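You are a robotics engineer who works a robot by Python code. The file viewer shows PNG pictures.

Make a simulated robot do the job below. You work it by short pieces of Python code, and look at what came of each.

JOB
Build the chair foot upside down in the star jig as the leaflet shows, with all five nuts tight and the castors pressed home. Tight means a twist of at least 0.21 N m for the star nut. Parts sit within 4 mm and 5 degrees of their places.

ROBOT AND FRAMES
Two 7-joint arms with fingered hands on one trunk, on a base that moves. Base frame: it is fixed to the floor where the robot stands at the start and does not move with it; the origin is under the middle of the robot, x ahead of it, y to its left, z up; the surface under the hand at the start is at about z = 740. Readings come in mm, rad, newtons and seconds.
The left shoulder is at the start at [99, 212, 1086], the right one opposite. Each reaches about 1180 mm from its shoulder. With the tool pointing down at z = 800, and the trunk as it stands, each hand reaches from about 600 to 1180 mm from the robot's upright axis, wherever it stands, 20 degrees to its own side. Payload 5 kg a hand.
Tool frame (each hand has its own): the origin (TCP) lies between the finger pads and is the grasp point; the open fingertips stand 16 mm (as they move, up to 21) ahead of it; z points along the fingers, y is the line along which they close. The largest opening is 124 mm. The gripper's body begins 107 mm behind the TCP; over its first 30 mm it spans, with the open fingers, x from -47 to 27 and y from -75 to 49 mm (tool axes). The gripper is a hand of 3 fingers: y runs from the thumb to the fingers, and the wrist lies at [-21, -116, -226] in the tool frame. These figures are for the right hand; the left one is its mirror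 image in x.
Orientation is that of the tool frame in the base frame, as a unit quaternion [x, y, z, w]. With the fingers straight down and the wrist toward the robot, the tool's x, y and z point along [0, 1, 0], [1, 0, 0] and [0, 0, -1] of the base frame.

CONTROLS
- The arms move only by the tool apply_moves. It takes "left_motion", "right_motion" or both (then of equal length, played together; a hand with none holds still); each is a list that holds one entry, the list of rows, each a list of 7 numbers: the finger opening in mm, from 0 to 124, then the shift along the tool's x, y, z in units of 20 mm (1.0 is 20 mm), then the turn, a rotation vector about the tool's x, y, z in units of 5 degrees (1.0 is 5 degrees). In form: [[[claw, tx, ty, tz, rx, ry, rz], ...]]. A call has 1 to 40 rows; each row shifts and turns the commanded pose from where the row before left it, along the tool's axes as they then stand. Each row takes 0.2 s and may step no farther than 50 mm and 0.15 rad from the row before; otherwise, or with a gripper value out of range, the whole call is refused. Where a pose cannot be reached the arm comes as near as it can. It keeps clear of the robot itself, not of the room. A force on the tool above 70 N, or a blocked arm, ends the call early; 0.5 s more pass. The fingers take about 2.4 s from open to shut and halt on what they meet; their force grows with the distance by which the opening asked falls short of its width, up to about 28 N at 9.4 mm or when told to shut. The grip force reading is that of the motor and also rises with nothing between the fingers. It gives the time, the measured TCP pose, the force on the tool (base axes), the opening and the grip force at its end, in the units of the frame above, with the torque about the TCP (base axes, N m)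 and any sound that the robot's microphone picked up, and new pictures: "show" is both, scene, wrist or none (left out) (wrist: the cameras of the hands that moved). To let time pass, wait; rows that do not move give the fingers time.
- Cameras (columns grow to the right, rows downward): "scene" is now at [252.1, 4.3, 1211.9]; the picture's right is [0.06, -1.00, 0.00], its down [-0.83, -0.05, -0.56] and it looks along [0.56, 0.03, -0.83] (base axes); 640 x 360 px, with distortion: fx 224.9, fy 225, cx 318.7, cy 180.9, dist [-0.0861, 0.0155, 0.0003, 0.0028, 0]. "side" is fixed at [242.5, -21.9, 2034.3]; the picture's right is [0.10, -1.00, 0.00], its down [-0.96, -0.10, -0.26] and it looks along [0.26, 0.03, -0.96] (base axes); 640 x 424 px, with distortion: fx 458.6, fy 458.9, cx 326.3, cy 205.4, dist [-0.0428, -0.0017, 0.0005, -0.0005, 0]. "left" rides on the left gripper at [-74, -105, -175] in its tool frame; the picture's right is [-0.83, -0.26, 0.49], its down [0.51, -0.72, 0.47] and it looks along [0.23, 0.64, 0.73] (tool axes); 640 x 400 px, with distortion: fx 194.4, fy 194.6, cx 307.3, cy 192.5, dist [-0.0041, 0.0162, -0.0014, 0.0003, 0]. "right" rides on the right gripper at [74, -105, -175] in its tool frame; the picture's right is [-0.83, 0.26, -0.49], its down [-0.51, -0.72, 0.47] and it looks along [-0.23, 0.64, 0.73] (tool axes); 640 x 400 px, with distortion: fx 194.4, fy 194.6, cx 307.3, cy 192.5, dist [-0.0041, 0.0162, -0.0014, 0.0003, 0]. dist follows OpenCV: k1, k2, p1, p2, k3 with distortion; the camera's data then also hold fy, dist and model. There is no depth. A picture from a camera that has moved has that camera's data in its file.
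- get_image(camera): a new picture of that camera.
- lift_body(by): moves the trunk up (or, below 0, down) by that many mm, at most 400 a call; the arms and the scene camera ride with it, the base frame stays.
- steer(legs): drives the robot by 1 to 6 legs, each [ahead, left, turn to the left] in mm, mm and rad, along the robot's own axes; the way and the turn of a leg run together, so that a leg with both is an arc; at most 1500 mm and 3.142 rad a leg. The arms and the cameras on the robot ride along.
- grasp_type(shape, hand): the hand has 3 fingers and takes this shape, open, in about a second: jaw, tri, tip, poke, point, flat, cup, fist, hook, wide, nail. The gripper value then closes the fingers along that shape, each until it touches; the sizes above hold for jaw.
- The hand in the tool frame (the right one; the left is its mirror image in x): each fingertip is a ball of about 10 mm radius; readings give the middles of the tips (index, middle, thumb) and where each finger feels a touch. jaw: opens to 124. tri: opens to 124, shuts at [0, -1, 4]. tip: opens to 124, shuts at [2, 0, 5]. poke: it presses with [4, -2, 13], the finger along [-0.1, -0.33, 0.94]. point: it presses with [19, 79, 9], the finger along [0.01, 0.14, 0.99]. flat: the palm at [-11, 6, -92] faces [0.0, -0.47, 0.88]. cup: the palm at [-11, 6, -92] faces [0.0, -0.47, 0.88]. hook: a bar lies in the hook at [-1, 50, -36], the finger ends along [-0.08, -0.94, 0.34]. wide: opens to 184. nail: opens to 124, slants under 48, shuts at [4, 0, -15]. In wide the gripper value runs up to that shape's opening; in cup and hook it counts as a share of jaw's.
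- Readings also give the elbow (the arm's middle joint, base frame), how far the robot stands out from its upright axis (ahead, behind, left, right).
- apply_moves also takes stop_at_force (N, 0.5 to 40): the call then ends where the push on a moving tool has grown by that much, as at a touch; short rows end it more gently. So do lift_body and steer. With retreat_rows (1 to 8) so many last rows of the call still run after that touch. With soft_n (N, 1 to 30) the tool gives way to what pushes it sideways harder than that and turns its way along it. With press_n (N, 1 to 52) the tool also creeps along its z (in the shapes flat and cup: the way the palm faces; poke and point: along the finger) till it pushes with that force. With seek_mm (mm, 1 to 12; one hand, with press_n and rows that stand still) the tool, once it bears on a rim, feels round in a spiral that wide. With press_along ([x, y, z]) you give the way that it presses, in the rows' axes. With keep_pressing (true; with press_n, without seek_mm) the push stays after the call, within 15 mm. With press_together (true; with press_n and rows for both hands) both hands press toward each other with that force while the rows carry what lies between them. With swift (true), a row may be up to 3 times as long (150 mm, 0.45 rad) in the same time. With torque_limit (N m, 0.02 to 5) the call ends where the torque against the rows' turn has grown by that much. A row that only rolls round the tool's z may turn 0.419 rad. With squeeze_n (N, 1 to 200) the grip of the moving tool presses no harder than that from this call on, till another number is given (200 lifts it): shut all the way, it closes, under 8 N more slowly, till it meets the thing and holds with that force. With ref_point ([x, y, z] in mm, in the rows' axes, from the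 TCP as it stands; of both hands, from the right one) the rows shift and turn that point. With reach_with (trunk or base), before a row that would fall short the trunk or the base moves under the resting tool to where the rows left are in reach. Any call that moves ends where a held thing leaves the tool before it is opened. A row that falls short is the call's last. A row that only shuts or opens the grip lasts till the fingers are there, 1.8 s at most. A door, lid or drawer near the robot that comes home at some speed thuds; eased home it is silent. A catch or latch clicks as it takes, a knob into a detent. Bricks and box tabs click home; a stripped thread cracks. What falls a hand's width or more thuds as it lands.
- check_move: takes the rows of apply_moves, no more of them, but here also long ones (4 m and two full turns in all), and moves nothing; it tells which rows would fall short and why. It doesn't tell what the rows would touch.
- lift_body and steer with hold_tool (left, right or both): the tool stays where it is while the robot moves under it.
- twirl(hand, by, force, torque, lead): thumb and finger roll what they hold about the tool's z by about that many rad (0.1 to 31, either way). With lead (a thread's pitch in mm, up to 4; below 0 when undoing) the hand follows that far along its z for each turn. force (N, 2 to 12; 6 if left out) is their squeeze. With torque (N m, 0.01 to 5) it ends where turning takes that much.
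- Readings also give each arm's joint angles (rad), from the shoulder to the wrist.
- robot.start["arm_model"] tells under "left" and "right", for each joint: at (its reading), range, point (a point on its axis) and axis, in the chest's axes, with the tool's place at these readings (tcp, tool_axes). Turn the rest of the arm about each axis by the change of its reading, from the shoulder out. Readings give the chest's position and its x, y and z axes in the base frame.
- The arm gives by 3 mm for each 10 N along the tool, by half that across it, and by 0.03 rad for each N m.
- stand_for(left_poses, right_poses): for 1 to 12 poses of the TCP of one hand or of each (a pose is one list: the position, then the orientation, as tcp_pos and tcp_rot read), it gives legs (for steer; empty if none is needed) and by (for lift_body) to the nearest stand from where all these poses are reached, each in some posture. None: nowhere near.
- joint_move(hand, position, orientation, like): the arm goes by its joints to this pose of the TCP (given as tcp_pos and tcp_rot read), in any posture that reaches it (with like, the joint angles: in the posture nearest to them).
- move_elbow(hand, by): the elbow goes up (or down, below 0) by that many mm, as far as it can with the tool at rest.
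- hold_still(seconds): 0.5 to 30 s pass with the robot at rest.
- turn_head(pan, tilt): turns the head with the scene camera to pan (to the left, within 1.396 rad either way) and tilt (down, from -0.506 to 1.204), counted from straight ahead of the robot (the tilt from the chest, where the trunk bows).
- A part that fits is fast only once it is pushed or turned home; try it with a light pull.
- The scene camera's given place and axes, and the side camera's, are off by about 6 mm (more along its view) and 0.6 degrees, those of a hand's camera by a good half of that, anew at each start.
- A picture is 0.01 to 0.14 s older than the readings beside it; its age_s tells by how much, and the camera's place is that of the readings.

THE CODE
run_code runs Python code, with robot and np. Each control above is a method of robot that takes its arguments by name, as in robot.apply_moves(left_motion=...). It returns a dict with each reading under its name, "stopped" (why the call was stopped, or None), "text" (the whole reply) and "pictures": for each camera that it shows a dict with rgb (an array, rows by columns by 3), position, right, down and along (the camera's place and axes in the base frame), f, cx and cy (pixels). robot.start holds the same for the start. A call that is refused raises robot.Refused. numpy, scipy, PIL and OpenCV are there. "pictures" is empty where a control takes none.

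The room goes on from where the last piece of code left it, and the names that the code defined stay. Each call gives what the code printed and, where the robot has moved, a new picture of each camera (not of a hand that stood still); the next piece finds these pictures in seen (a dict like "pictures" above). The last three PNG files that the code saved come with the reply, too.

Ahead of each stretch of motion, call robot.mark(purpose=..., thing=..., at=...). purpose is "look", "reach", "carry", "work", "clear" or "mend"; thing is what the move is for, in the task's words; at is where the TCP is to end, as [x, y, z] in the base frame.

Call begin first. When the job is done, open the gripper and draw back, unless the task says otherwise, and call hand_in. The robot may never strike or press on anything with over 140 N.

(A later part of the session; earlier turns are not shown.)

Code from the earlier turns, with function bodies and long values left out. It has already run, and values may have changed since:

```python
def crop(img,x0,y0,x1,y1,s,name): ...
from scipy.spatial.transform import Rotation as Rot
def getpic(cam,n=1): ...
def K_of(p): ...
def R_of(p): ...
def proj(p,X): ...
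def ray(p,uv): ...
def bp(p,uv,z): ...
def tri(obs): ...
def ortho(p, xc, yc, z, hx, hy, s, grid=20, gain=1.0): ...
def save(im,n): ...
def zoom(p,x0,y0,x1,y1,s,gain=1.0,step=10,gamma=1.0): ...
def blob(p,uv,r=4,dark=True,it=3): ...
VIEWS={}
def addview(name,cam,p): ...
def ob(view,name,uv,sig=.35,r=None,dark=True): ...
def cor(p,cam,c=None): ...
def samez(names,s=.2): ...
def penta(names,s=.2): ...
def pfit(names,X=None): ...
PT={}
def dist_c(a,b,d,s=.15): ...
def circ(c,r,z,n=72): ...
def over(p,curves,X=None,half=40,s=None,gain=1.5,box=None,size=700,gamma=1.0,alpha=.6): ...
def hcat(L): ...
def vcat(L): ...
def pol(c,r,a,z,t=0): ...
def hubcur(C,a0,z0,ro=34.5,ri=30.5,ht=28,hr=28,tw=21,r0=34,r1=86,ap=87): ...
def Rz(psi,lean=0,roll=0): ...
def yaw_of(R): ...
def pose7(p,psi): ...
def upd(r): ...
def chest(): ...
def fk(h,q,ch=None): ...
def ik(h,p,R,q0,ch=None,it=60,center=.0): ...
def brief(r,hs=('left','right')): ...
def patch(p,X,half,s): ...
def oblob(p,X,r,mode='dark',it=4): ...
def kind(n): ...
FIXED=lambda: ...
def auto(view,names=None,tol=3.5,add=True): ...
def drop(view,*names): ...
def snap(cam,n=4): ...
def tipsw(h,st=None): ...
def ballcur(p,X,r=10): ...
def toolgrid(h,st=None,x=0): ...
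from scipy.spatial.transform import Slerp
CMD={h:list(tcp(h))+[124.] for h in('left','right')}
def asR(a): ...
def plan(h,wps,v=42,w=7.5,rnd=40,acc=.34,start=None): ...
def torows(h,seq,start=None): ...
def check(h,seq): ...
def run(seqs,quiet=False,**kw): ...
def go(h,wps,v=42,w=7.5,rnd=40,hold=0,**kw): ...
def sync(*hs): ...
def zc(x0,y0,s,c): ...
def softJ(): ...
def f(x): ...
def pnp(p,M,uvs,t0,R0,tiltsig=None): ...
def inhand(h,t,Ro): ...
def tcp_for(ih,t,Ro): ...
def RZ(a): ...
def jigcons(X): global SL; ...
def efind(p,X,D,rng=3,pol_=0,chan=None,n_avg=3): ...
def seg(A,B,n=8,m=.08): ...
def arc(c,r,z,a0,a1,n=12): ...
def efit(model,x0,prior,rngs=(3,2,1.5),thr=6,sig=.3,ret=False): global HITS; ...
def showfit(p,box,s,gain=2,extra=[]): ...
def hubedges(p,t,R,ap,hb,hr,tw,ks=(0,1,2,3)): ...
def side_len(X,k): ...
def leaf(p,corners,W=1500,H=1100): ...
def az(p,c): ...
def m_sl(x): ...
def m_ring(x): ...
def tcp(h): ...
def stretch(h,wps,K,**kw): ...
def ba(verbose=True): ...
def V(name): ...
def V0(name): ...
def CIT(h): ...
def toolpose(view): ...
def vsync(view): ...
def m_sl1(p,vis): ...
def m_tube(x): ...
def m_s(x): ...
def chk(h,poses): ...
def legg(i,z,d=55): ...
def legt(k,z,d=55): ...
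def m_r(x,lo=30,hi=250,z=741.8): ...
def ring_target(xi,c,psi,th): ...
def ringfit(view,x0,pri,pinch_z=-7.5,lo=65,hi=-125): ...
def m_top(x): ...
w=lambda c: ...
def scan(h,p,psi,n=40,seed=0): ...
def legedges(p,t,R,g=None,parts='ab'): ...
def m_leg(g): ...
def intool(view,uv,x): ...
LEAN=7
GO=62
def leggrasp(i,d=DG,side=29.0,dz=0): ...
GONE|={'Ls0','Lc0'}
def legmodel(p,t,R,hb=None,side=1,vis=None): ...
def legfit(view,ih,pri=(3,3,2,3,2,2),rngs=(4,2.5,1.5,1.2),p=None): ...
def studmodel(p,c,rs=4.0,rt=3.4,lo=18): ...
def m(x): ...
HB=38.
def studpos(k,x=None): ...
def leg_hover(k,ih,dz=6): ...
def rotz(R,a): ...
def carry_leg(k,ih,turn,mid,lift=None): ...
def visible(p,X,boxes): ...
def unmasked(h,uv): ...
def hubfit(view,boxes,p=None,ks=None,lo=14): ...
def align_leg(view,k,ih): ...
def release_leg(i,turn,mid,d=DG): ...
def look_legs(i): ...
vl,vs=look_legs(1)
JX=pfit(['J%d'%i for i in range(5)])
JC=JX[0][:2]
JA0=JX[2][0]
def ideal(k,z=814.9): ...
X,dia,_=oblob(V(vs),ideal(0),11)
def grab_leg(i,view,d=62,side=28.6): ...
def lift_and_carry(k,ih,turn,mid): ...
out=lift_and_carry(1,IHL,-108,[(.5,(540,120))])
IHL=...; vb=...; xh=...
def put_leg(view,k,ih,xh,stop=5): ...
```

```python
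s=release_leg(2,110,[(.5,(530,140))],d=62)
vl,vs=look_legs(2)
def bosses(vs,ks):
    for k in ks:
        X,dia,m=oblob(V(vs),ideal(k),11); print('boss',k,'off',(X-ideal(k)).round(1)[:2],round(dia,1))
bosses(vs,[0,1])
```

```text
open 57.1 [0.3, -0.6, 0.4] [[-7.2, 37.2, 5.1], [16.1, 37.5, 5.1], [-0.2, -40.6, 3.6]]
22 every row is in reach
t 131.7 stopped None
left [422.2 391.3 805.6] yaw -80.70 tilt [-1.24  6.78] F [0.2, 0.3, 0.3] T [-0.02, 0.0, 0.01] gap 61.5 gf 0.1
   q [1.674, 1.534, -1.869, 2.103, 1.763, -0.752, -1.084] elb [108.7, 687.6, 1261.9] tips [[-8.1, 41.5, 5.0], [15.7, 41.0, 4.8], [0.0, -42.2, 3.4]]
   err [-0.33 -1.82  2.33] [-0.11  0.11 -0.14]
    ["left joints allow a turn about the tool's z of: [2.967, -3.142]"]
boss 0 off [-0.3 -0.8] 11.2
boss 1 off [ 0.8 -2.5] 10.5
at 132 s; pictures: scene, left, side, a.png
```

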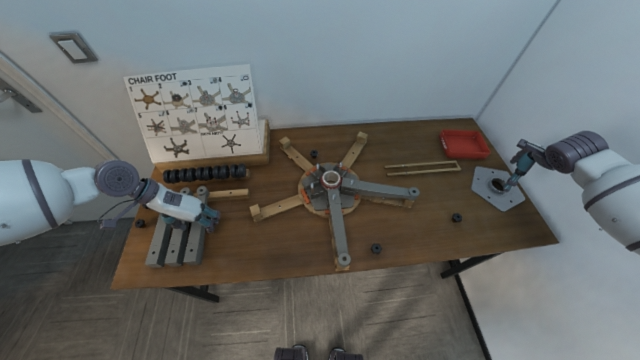

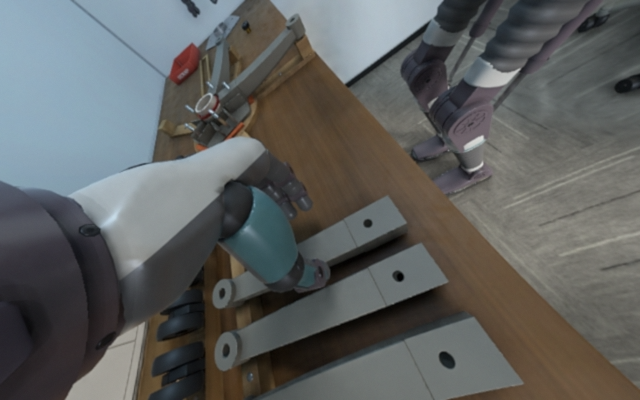

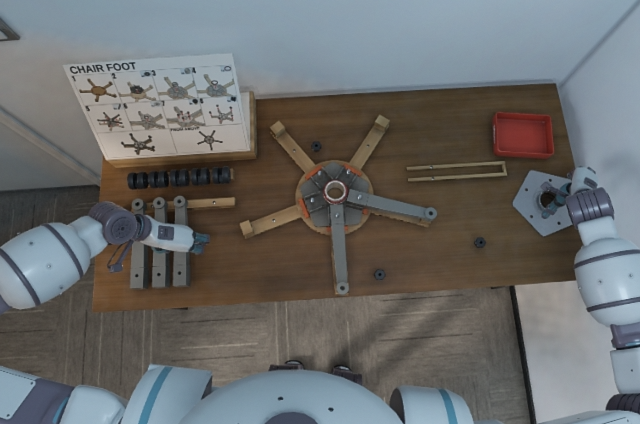

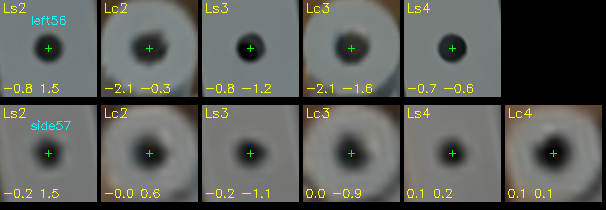

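```python
IHL=grab_leg(2,vl,side=28.3)
if IHL:
    out=lift_and_carry(2,IHL,-36,[(.5,(580,170))])
    if out: vb,IHL,xh=out
```

```text
[358.6 396.4 778. ] 9.03
vsync [ 0.1  0.6 -1.8] [ 0.02 -0.01 -0.  ]
t 133.8 stopped None
left [422.  392.4 772.1] yaw -80.70 tilt [-1.25  6.9 ] F [-0.1, -0.8, 1.2] T [0.01, -0.01, -0.01] gap 61.4 gf 0.0
   q [1.623, 1.496, -1.885, 2.059, 1.754, -0.689, -1.11] elb [118.9, 684.6, 1254.3] tips [[-8.1, 41.5, 5.0], [15.7, 41.0, 4.8], [-0.1, -41.6, 4.3]]
   err [ 0.11 -0.58  2.38] [0.01 0.12 0.28]
    ['left_touch: [-, -, [0.7, -54.8, -2.7]]', "left joints allow a turn about the tool's z of: [2.967, -0.524]"]
t 136.4 stopped None
left [422.2 392.6 772.3] yaw -80.71 tilt [-1.35  6.77] F [-1.0, -0.2, 1.9] T [-0.02, 0.04, -0.01] gap 22.2 gf 27.9
   q [1.621, 1.496, -1.885, 2.058, 1.759, -0.691, -1.114] elb [118.9, 684.6, 1254.3] tips [[-7.1, 11.8, 5.1], [14.9, 13.5, 5.2], [0.3, -37.0, 3.2]]
   err [ 0.31 -0.38  2.58] [-0.12  0.23  0.29]
    ['left_touch: [[-7.0, 5.8, 4.8], [14.6, 6.4, 6.0], [0.3, -28.8, 3.0]]', "left joints allow a turn about the tool's z of: [2.967, -0.524]"]
efit n 115 med 0.11 out 1 x [ 0.72  0.66 -1.24  1.35 -0.16 -0.45] sd [0.08 0.15 0.38 0.17 0.12 0.06]
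leg hole [359.71 393.72 777.06] yaw,pitch,roll [ 9.58 -0.16  1.35]
vsync [ 0.  -0.8 -1. ] [-0.05 -0.01 -0.05]
24 every row is in reach
t 141.9 stopped None
left [738.4 -77.6 851.6] yaw -117.54 tilt [3.14 4.65] F [0.1, 0.4, -1.8] T [0.05, 0.05, -0.01] gap 20.0 gf 27.1
   q [1.785, 0.307, -1.707, 1.229, 2.005, -1.121, -1.297] elb [518.8, 320.9, 1195.6] tips [[-8.3, 11.4, 4.9], [15.4, 11.7, 4.8], [-1.0, -36.1, 4.0]]
   err [-0.01  0.87 -2.42] [ 0.26 -0.27  0.08]
    ['left_touch: [[-7.6, 7.0, 5.0], [14.5, 5.1, 6.1], [-0.9, -30.4, 2.8]]', "left joints allow a turn about the tool's z of: [1.92, -0.873]"]
efit n 112 med 0.12 out 1 x [-0.63  0.42 -1.7   1.04 -1.33 -0.35] sd [0.08 0.16 0.41 0.17 0.13 0.07]
leg hole [687.91 -37.99 855.49] yaw,pitch,roll [-27.27  -1.41   1.42]
efit n 51 med 0.16 out 2 x [ 627.59   -7.2   815.51 -170.78] sd [0.14 0.08 0.26 0.08]
studs [0, 1, 3, 4]
hole bottom [689.17 -37.58 817.51] stud [690.08 -38.75 815.51] d [ 0.91 -1.16 -2.  ]
at 142 s; pictures: scene, left, side, b.png, a.png
```

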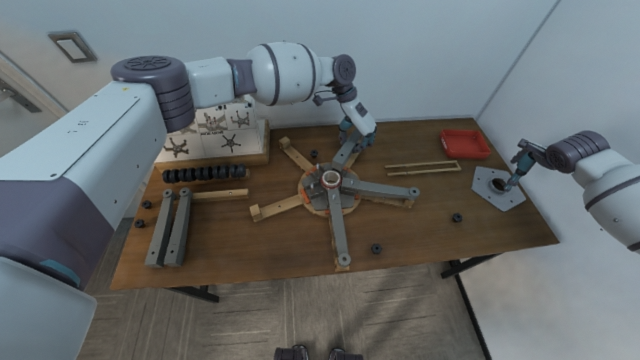

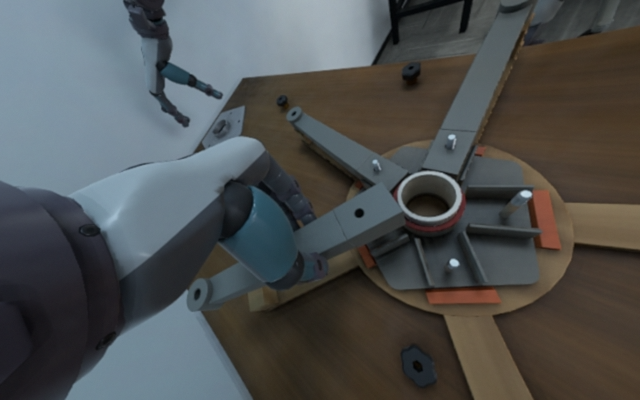

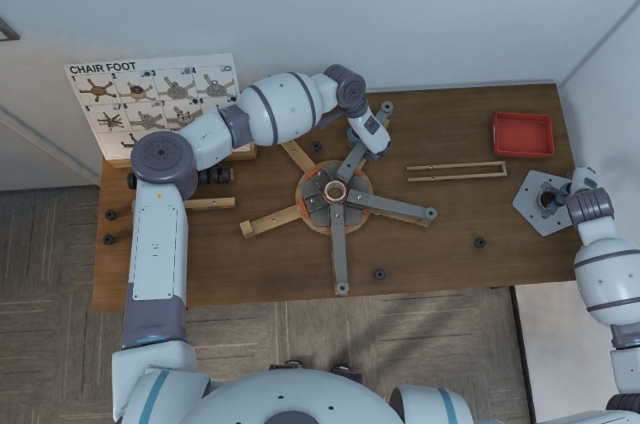

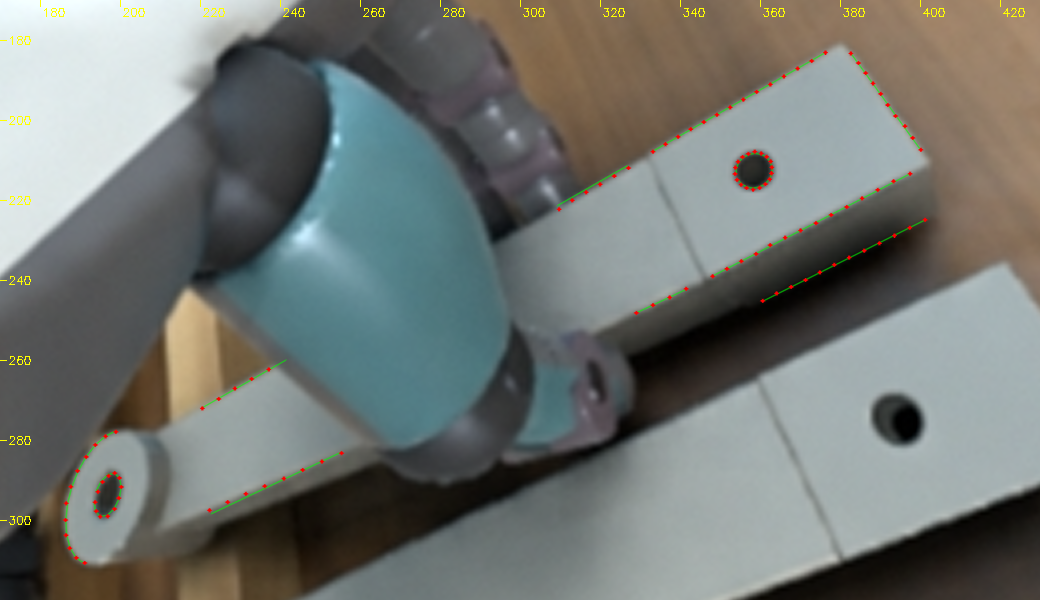

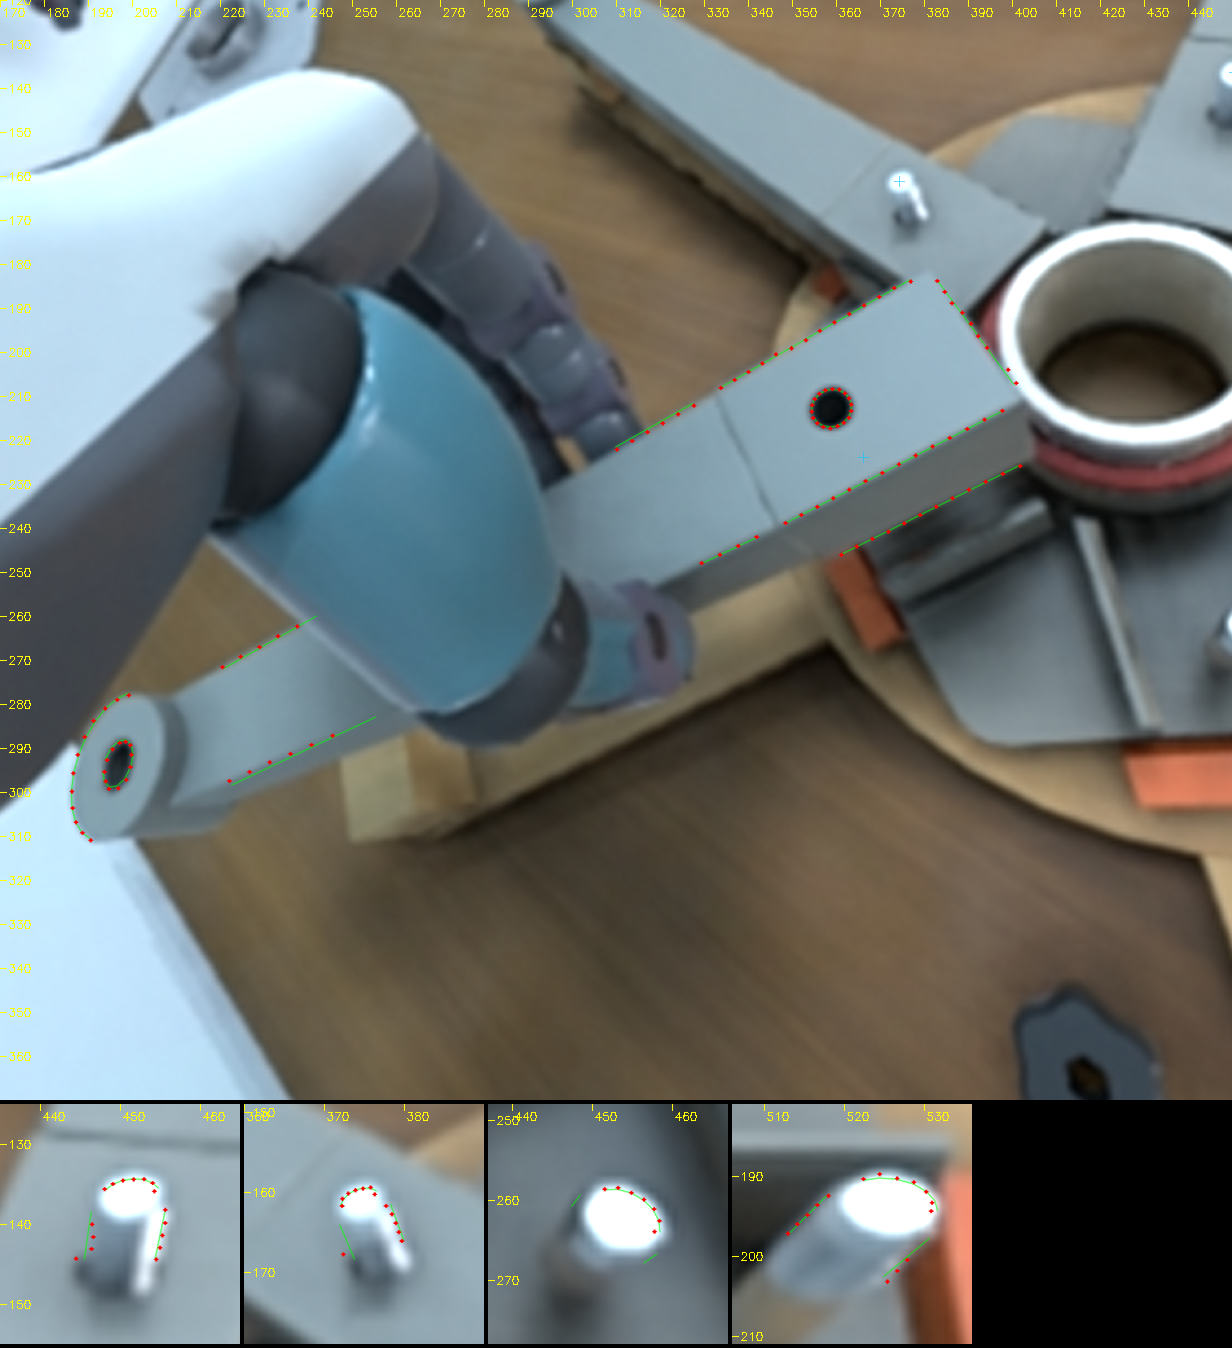

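```python
z=put_leg(vb,2,IHL,xh)
```

```text
vsync [-1.3  0.3  0.4] [ 0.04  0.03 -0.11]
t 145.5 stopped stopped in row 15 (left hand): the force on the tool changed by as much as was asked; the commanded pose now lies on the row's line, as far along as the tool got
left [740.5 -77.8 822.4] yaw -117.01 tilt [0.98 4.59] F [0.7, 0.2, -0.8] T [0.05, 0.17, 0.02] gap 19.9 gf 28.0
   q [1.74, 0.278, -1.698, 1.148, 2.021, -1.136, -1.335] elb [516.5, 310.6, 1177.0] tips [[-8.3, 11.4, 4.9], [15.4, 11.7, 4.8], [0.3, -36.3, 2.8]]
   err [ 0.71 -0.6  34.63] [ 0.51  0.19 -0.22]
    ['left_touch: [[-7.7, 6.3, 5.2], [15.0, 4.9, 6.0], [-0.1, -30.2, 2.5]]', "left joints allow a turn about the tool's z of: [1.92, -0.873]", "stopped in row 15 (left hand): the force on the tool changed by as much as was asked; the commanded pose now lies on the row's line, as far along as the tool got"]
root top z by reading 827.6
at 145 s; pictures: scene, left, side, a.png
```

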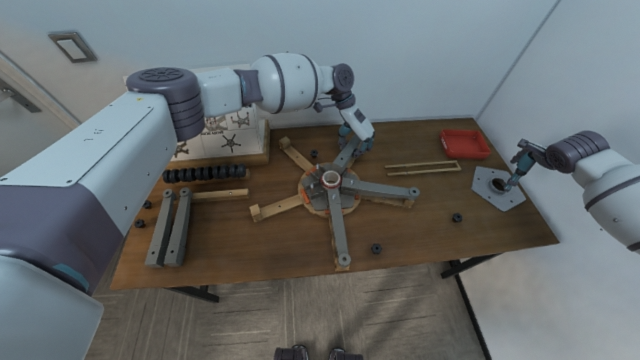

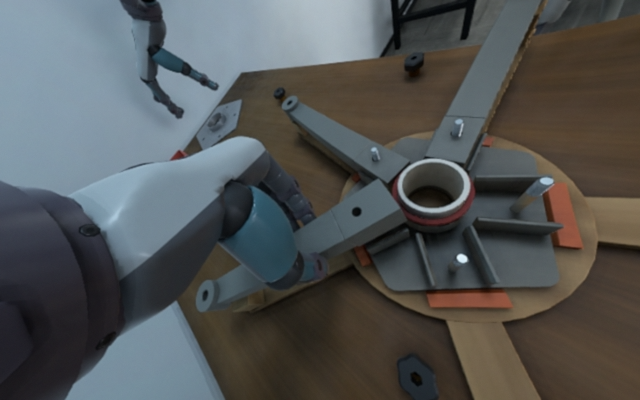

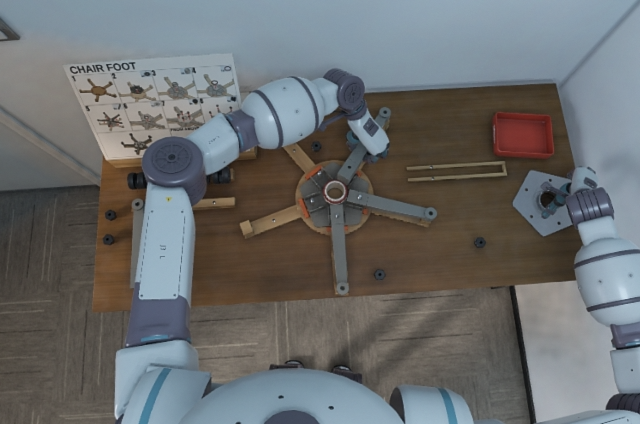

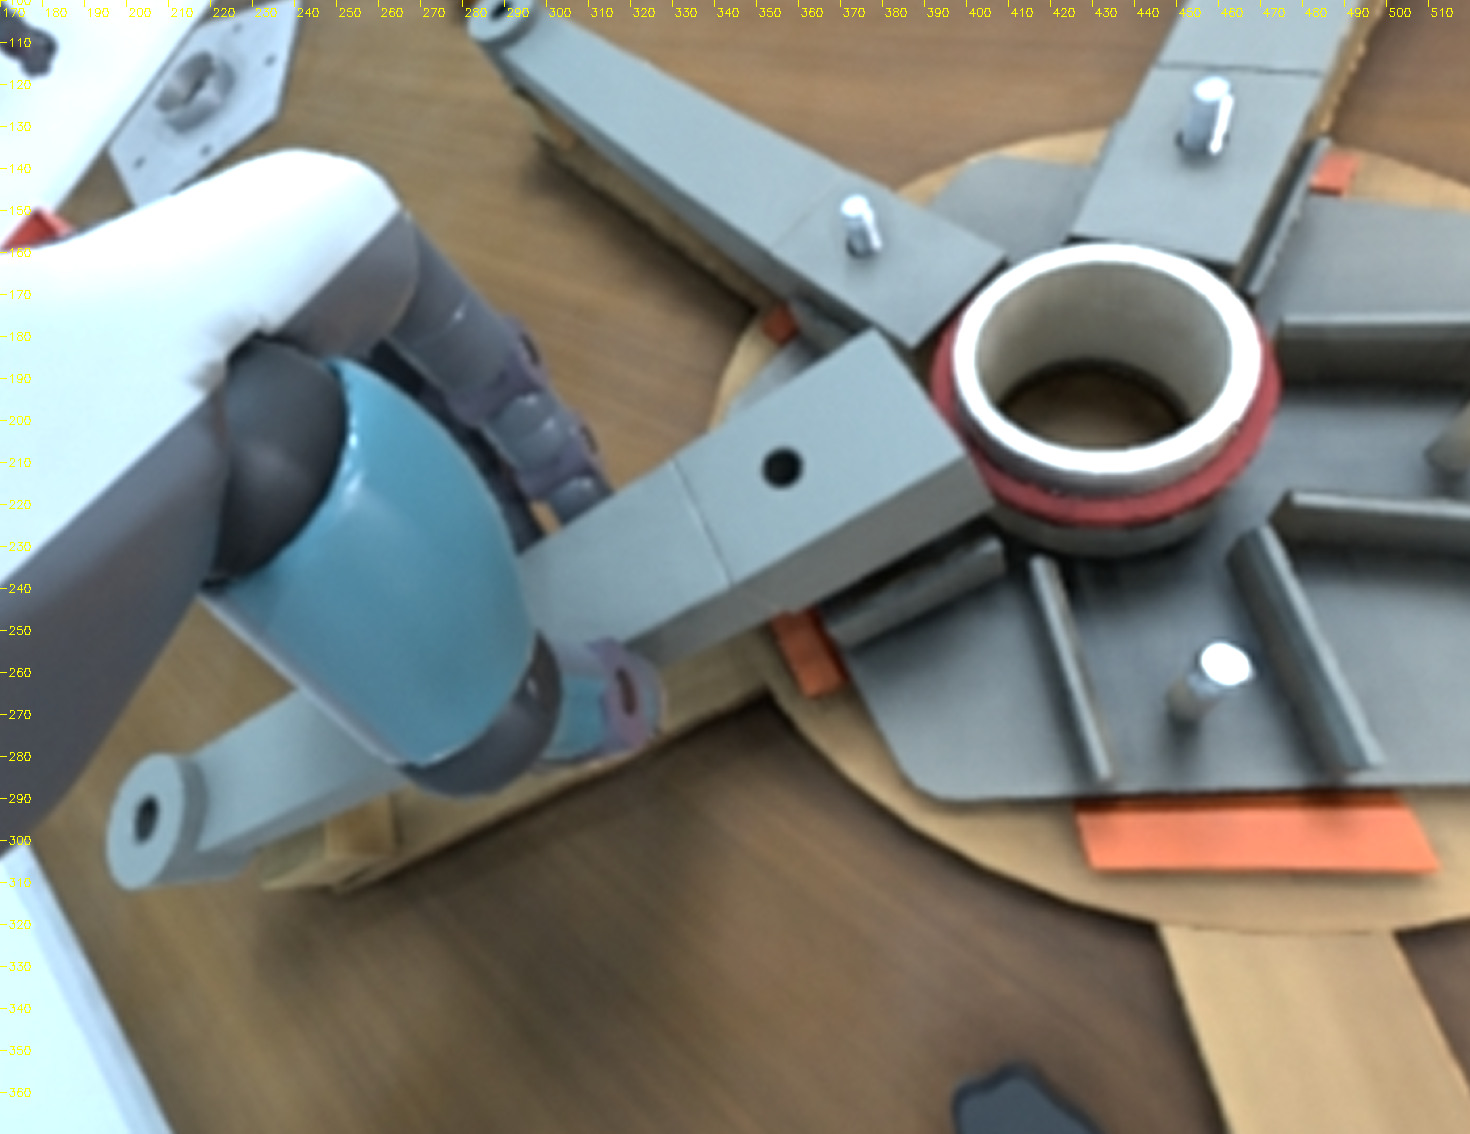

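```python
vb=snap('left',8)
ih=(IHL[0]+[0,0,-4],IHL[1]*Rot.from_rotvec(np.radians([0,4,0])))
t,R,IH2,p=legfit(vb,ih,pri=(3,3,4,3,5,3),rngs=(6,4,2.5,1.5,1.2)); A=showfit(p,(180,150,480,330),4.6,1.8)
xh2,B=hubfit(vb,[(t,R,[-36,-21,-40],[215,21,3])],p)
print('leg bottom inner edge',(t+R.apply([-34,0,-38])).round(1),'hole bottom',(t+R.apply([0,0,-38])).round(1),'stud',studpos(2,xh2).round(1))
a=az(p,xh2)
xs=efit(lambda x:[(p,*arc(x,24.77,x[2],0,350,36),{}),(p,*arc(x,29.15,x[2],a+110,a+250,14),{})],[627.5,-7,810],[3,3,1],(2,1.2))
xr=efit(lambda x:[(p,*arc(x,x[3],x[2],a-100,a+100,30),dict(chan=(1,-1.2,0)))],[*xs[:2],795,35.1],[3,3,1.5,.2],(3,2,1.2),thr=4)
print('sleeve-hub',(xs-xh2[:3]).round(1),'ring-hub',(xr[:3]-xh2[:3]).round(1))
save(vcat([A,hcat([showfit(p,(380,150,480,240),6,1.8,[(circ(xr,35.1,xr[2]),2)]),B])]),'a.png')
```

```text
efit n 112 med 0.12 out 1 x [0.96 0.29 1.75 0.61 0.93 0.17] sd [0.08 0.17 0.4  0.17 0.12 0.07]
leg hole [691.41 -39.5  834.05] yaw,pitch,roll [-26.3    5.36   0.88]
efit n 49 med 0.22 out 0 x [ 627.03   -6.75  816.27 -170.59] sd [0.16 0.07 0.25 0.06]
studs [0, 1, 3, 4]
leg bottom inner edge [658.1 -22.4 799.4] hole bottom [688.5 -37.4 796.2] stud [689.6 -38.1 816.3]
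efit n 50 med 0.05 out 0 x [626.3   -6.54 809.79] sd [0.18 0.09 0.33]
efit n 22 med 0.22 out 0 x [628.78  -6.97 795.07  35.13] sd [0.44 0.22 1.11 0.17]
sleeve-hub [-0.7  0.2 -6.5] ring-hub [  1.7  -0.2 -21.2]
at 145 s; pictures: a.png
```

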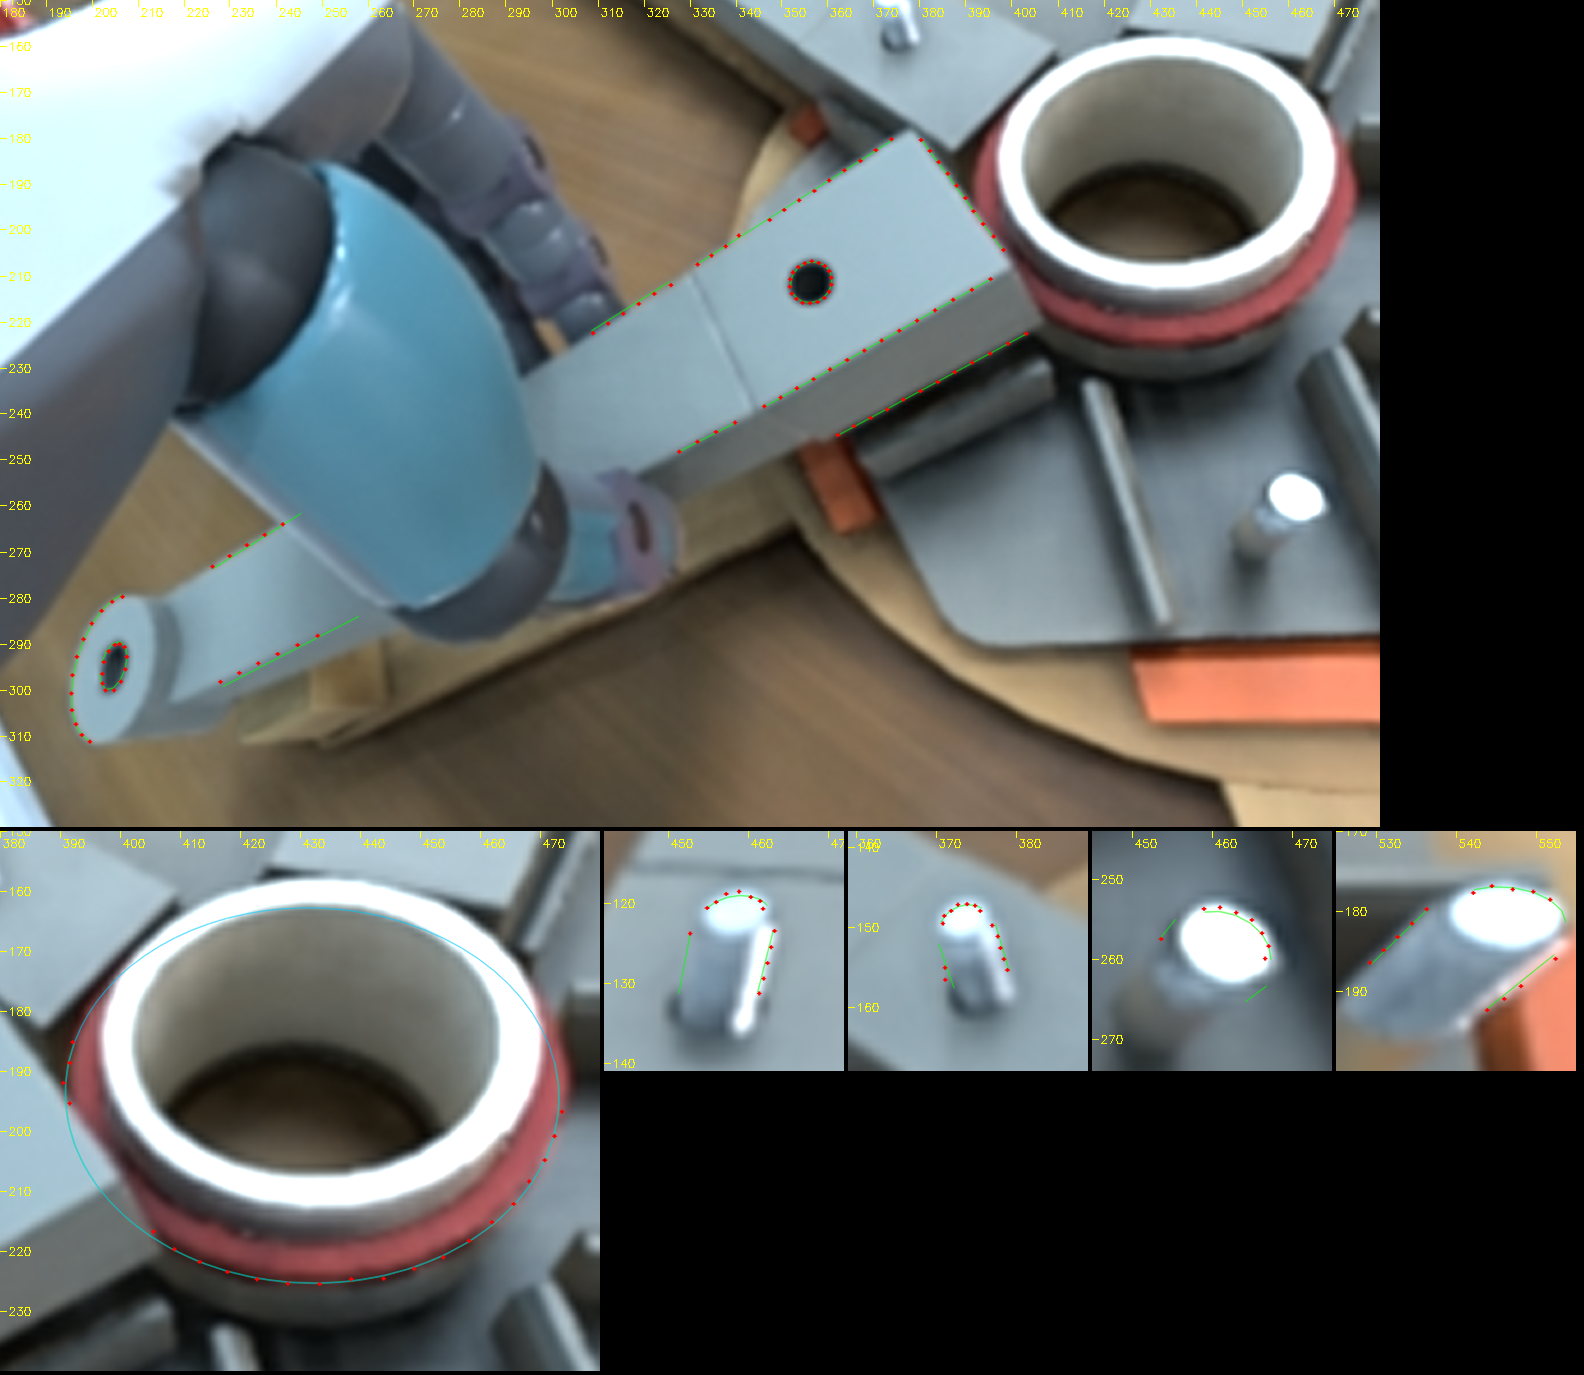

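```python
def put_leg2(view,k,ih,xh,z0,out=.7,pitch=-.4,stop=5,pre=4):
    vsync(view); a=xh[3]+72*k; S=pol(xh,70+out,a,xh[2]); d=ideal(k)-studpos(k); Rl=Rot.from_euler('ZY',[np.degrees(np.arctan2(d[1],d[0])),pitch],degrees=True)
    P=lambda dz:tcp_for(ih,S+[0,0,dz]+Rl.apply([0,0,HB]),Rl)
    p1,R1=P(z0); p0,R0,_=CMD['left']; sl=Slerp([0,1],Rot.concatenate([R0,R1]))
    s=[(p0+(p1-p0)*f,sl(f),0) for f in np.sin(np.linspace(0,np.pi/2,pre+1)[1:])]
    zs=[z for z in [1.5,0,-1.5,-3,-5,-8,-12,-15,-17.5,-20,-22.5,-25,-28,-32,-36,-40.5,-45,-49,-52.5,-55,-57,-59,-61] if z<z0-.5]
    s+=[(P(z)[0],R1,0) for z in zs]
    r=run({'left':s},stop_at_force=stop)
    z=round((tcp('left')[0]+tcp('left')[1].apply(ih[0]))[2],1); print('root top z by reading',z)
    v=snap('left',4); save(zoom(V(v),170,100,520,370,4.2,1.8),'a.png')
    return z
robot.mark(purpose='mend',thing='leg',at=legt(2,790).tolist())
z=put_leg2(vb,2,IH2,xh2,-15)
```

```text
vsync [-0.6  0.2  0.7] [-0.09  0.08 -0.05]
t 148.1 stopped stopped in row 11 (left hand): the force on the tool changed by as much as was asked; the commanded pose now lies on the row's line, as far along as the tool got
left [738.2 -77.5 822.4] yaw -116.73 tilt [5.79 1.09] F [1.1, 0.8, -0.5] T [0.09, 0.21, 0.0] gap 18.9 gf 27.8
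   q [1.724, 0.337, -1.676, 1.25, 1.965, -1.042, -1.339] elb [508.4, 335.2, 1171.1] tips [[-2.3, 12.6, 4.3], [16.4, 11.6, 4.9], [1.7, -36.7, 3.6]]
   err [-1.01 -0.76 33.74] [-0.07 -0.13 -0.19]
    ['left_touch: [[-4.0, 4.5, 5.4], [15.2, 3.5, 5.7], [2.0, -30.4, 3.0]]', "left joints allow a turn about the tool's z of: [1.92, -0.698]", "stopped in row 11 (left hand): the force on the tool changed by as much as was asked; the commanded pose now lies on the row's line, as far along as the tool got"]
root top z by reading 826.8
at 148 s; pictures: scene, left, side, a.png
```

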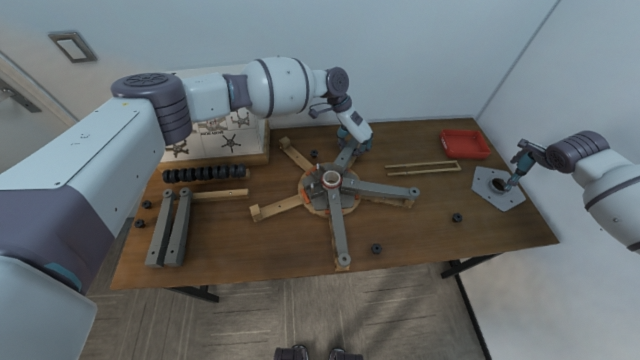

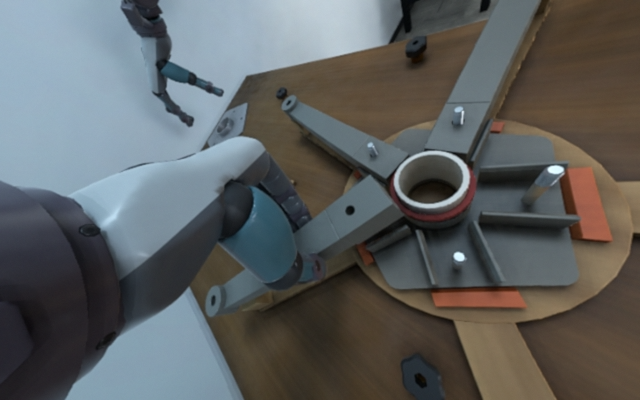

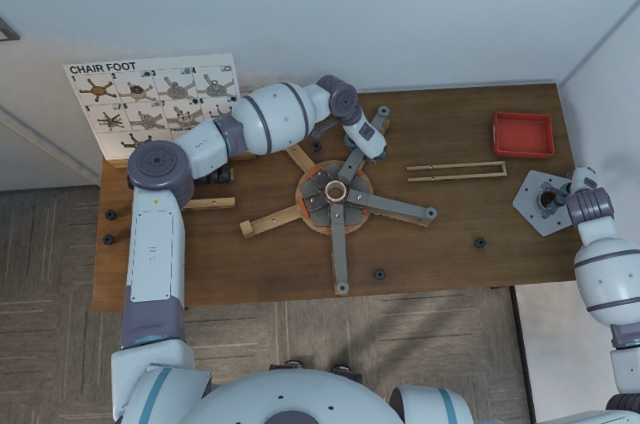

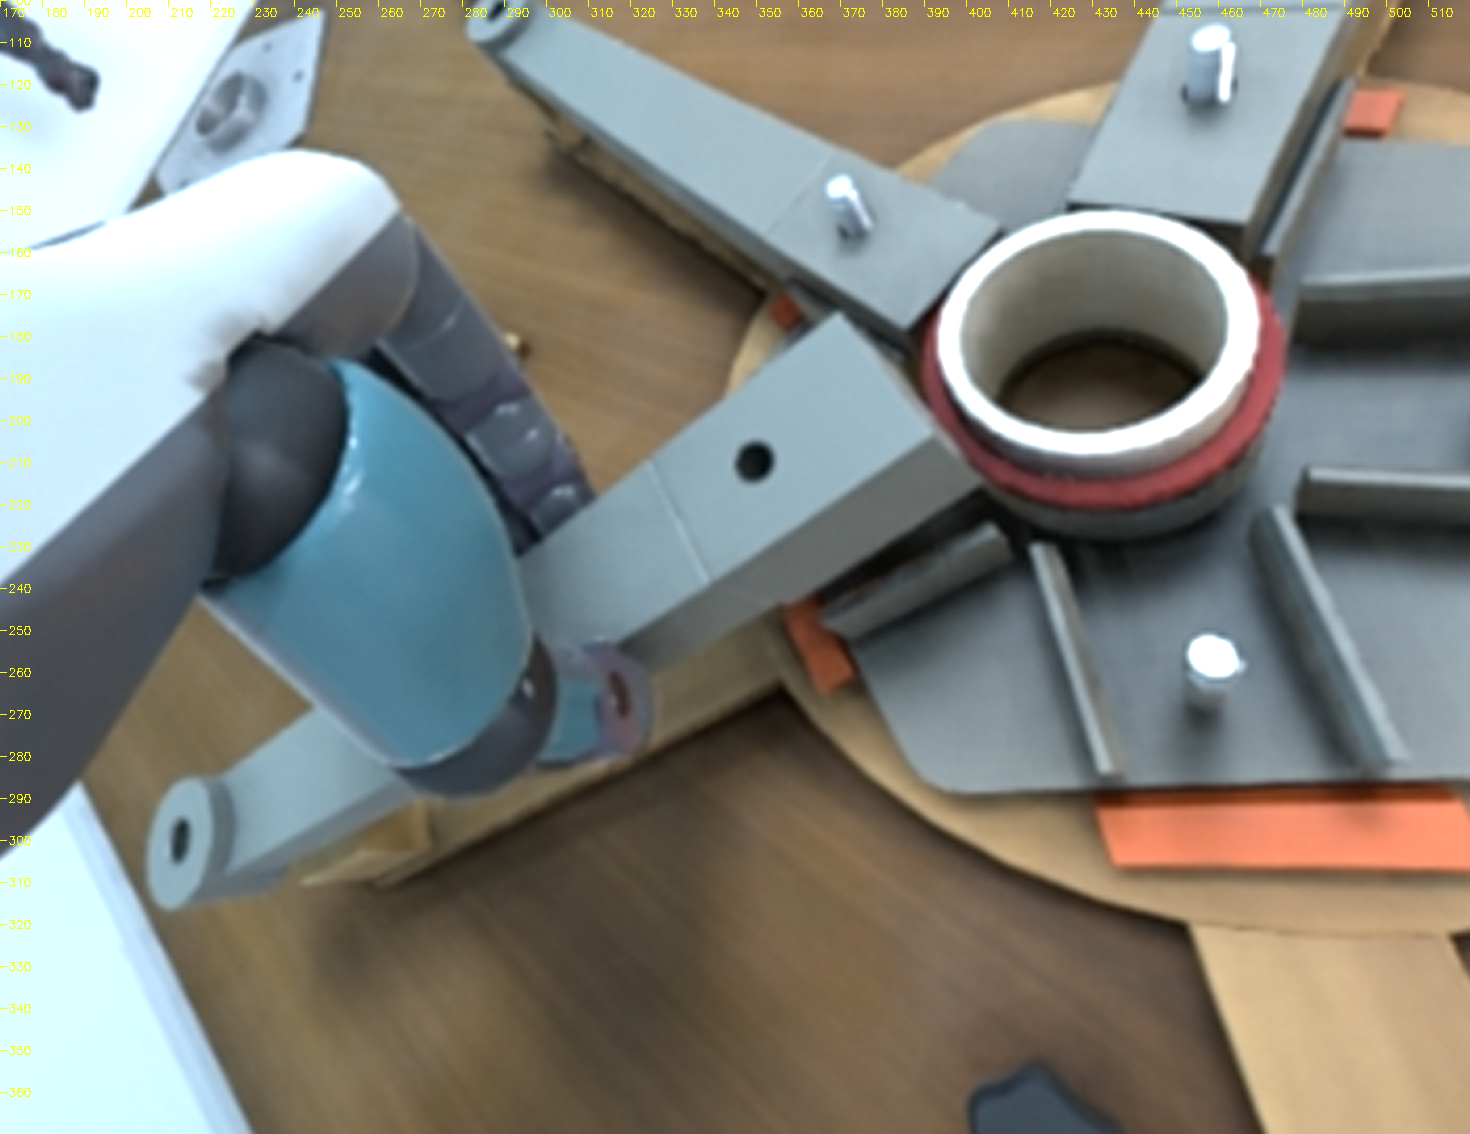

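```python
print(list(VIEWS)[-14:])
vb2=snap('left',8)
ih=(IH2[0]+[0,0,-5],IH2[1]*Rot.from_rotvec(np.radians([0,5,0])))
t,R,IH3,p=legfit(vb2,ih,pri=(3,3,4,3,5,3),rngs=(6,4,2.5,1.5,1.2))
xh3,B=hubfit(vb2,[(t,R,[-36,-21,-40],[215,21,3])],p)
e=t+R.apply([-34,0,-38]); print('inner edge',e.round(1),'R',np.hypot(*(e-xh3[:3])[:2]).round(2),'hole bottom R',np.hypot(*(t+R.apply([0,0,-38])-xh3[:3])[:2]).round(2))
names=[n for n in VIEWS if n.startswith('left') and int(n[4:])>=48]
T=[]
for n in names:
    q=V(n); uv=proj(q,[627,-8,797])
    if 380<uv[0]<480 and 120<uv[1]<260: T.append(over(q,[circ([627.1,-7.6],35,794.3),circ([627.1,-7.6],29.1,810)],[627,-8,797],52,gain=1.7,size=520,alpha=.4)); print(n)
save(vcat([hcat(T[:3]),hcat(T[3:6])]),'a.png')
save(zoom(p,370,140,490,240,11,1.9),'b.png')
```

```text
['left49', 'left50', 'left51', 'side52', 'left53', 'left54', 'left55', 'left56', 'side57', 'left58', 'left59', 'left60', 'left61', 'left62']
efit n 95 med 0.14 out 5 x [ 4.21 -1.52  1.13  0.33  2.68  0.79] sd [0.15 0.2  0.41 0.18 0.12 0.08]
leg hole [692.03 -41.37 832.77] yaw,pitch,roll [-25.46   7.25   0.45]
efit n 51 med 0.21 out 1 x [ 628.22   -7.61  815.59 -170.91] sd [0.15 0.07 0.23 0.06]
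studs [0, 1, 3, 4]
inner edge [657.4 -24.5 799.4] R 33.72 hole bottom R 67.39
left49
left50
left54
left55
left59
left60
left61
left62
left63
at 148 s; pictures: a.png, b.png
```

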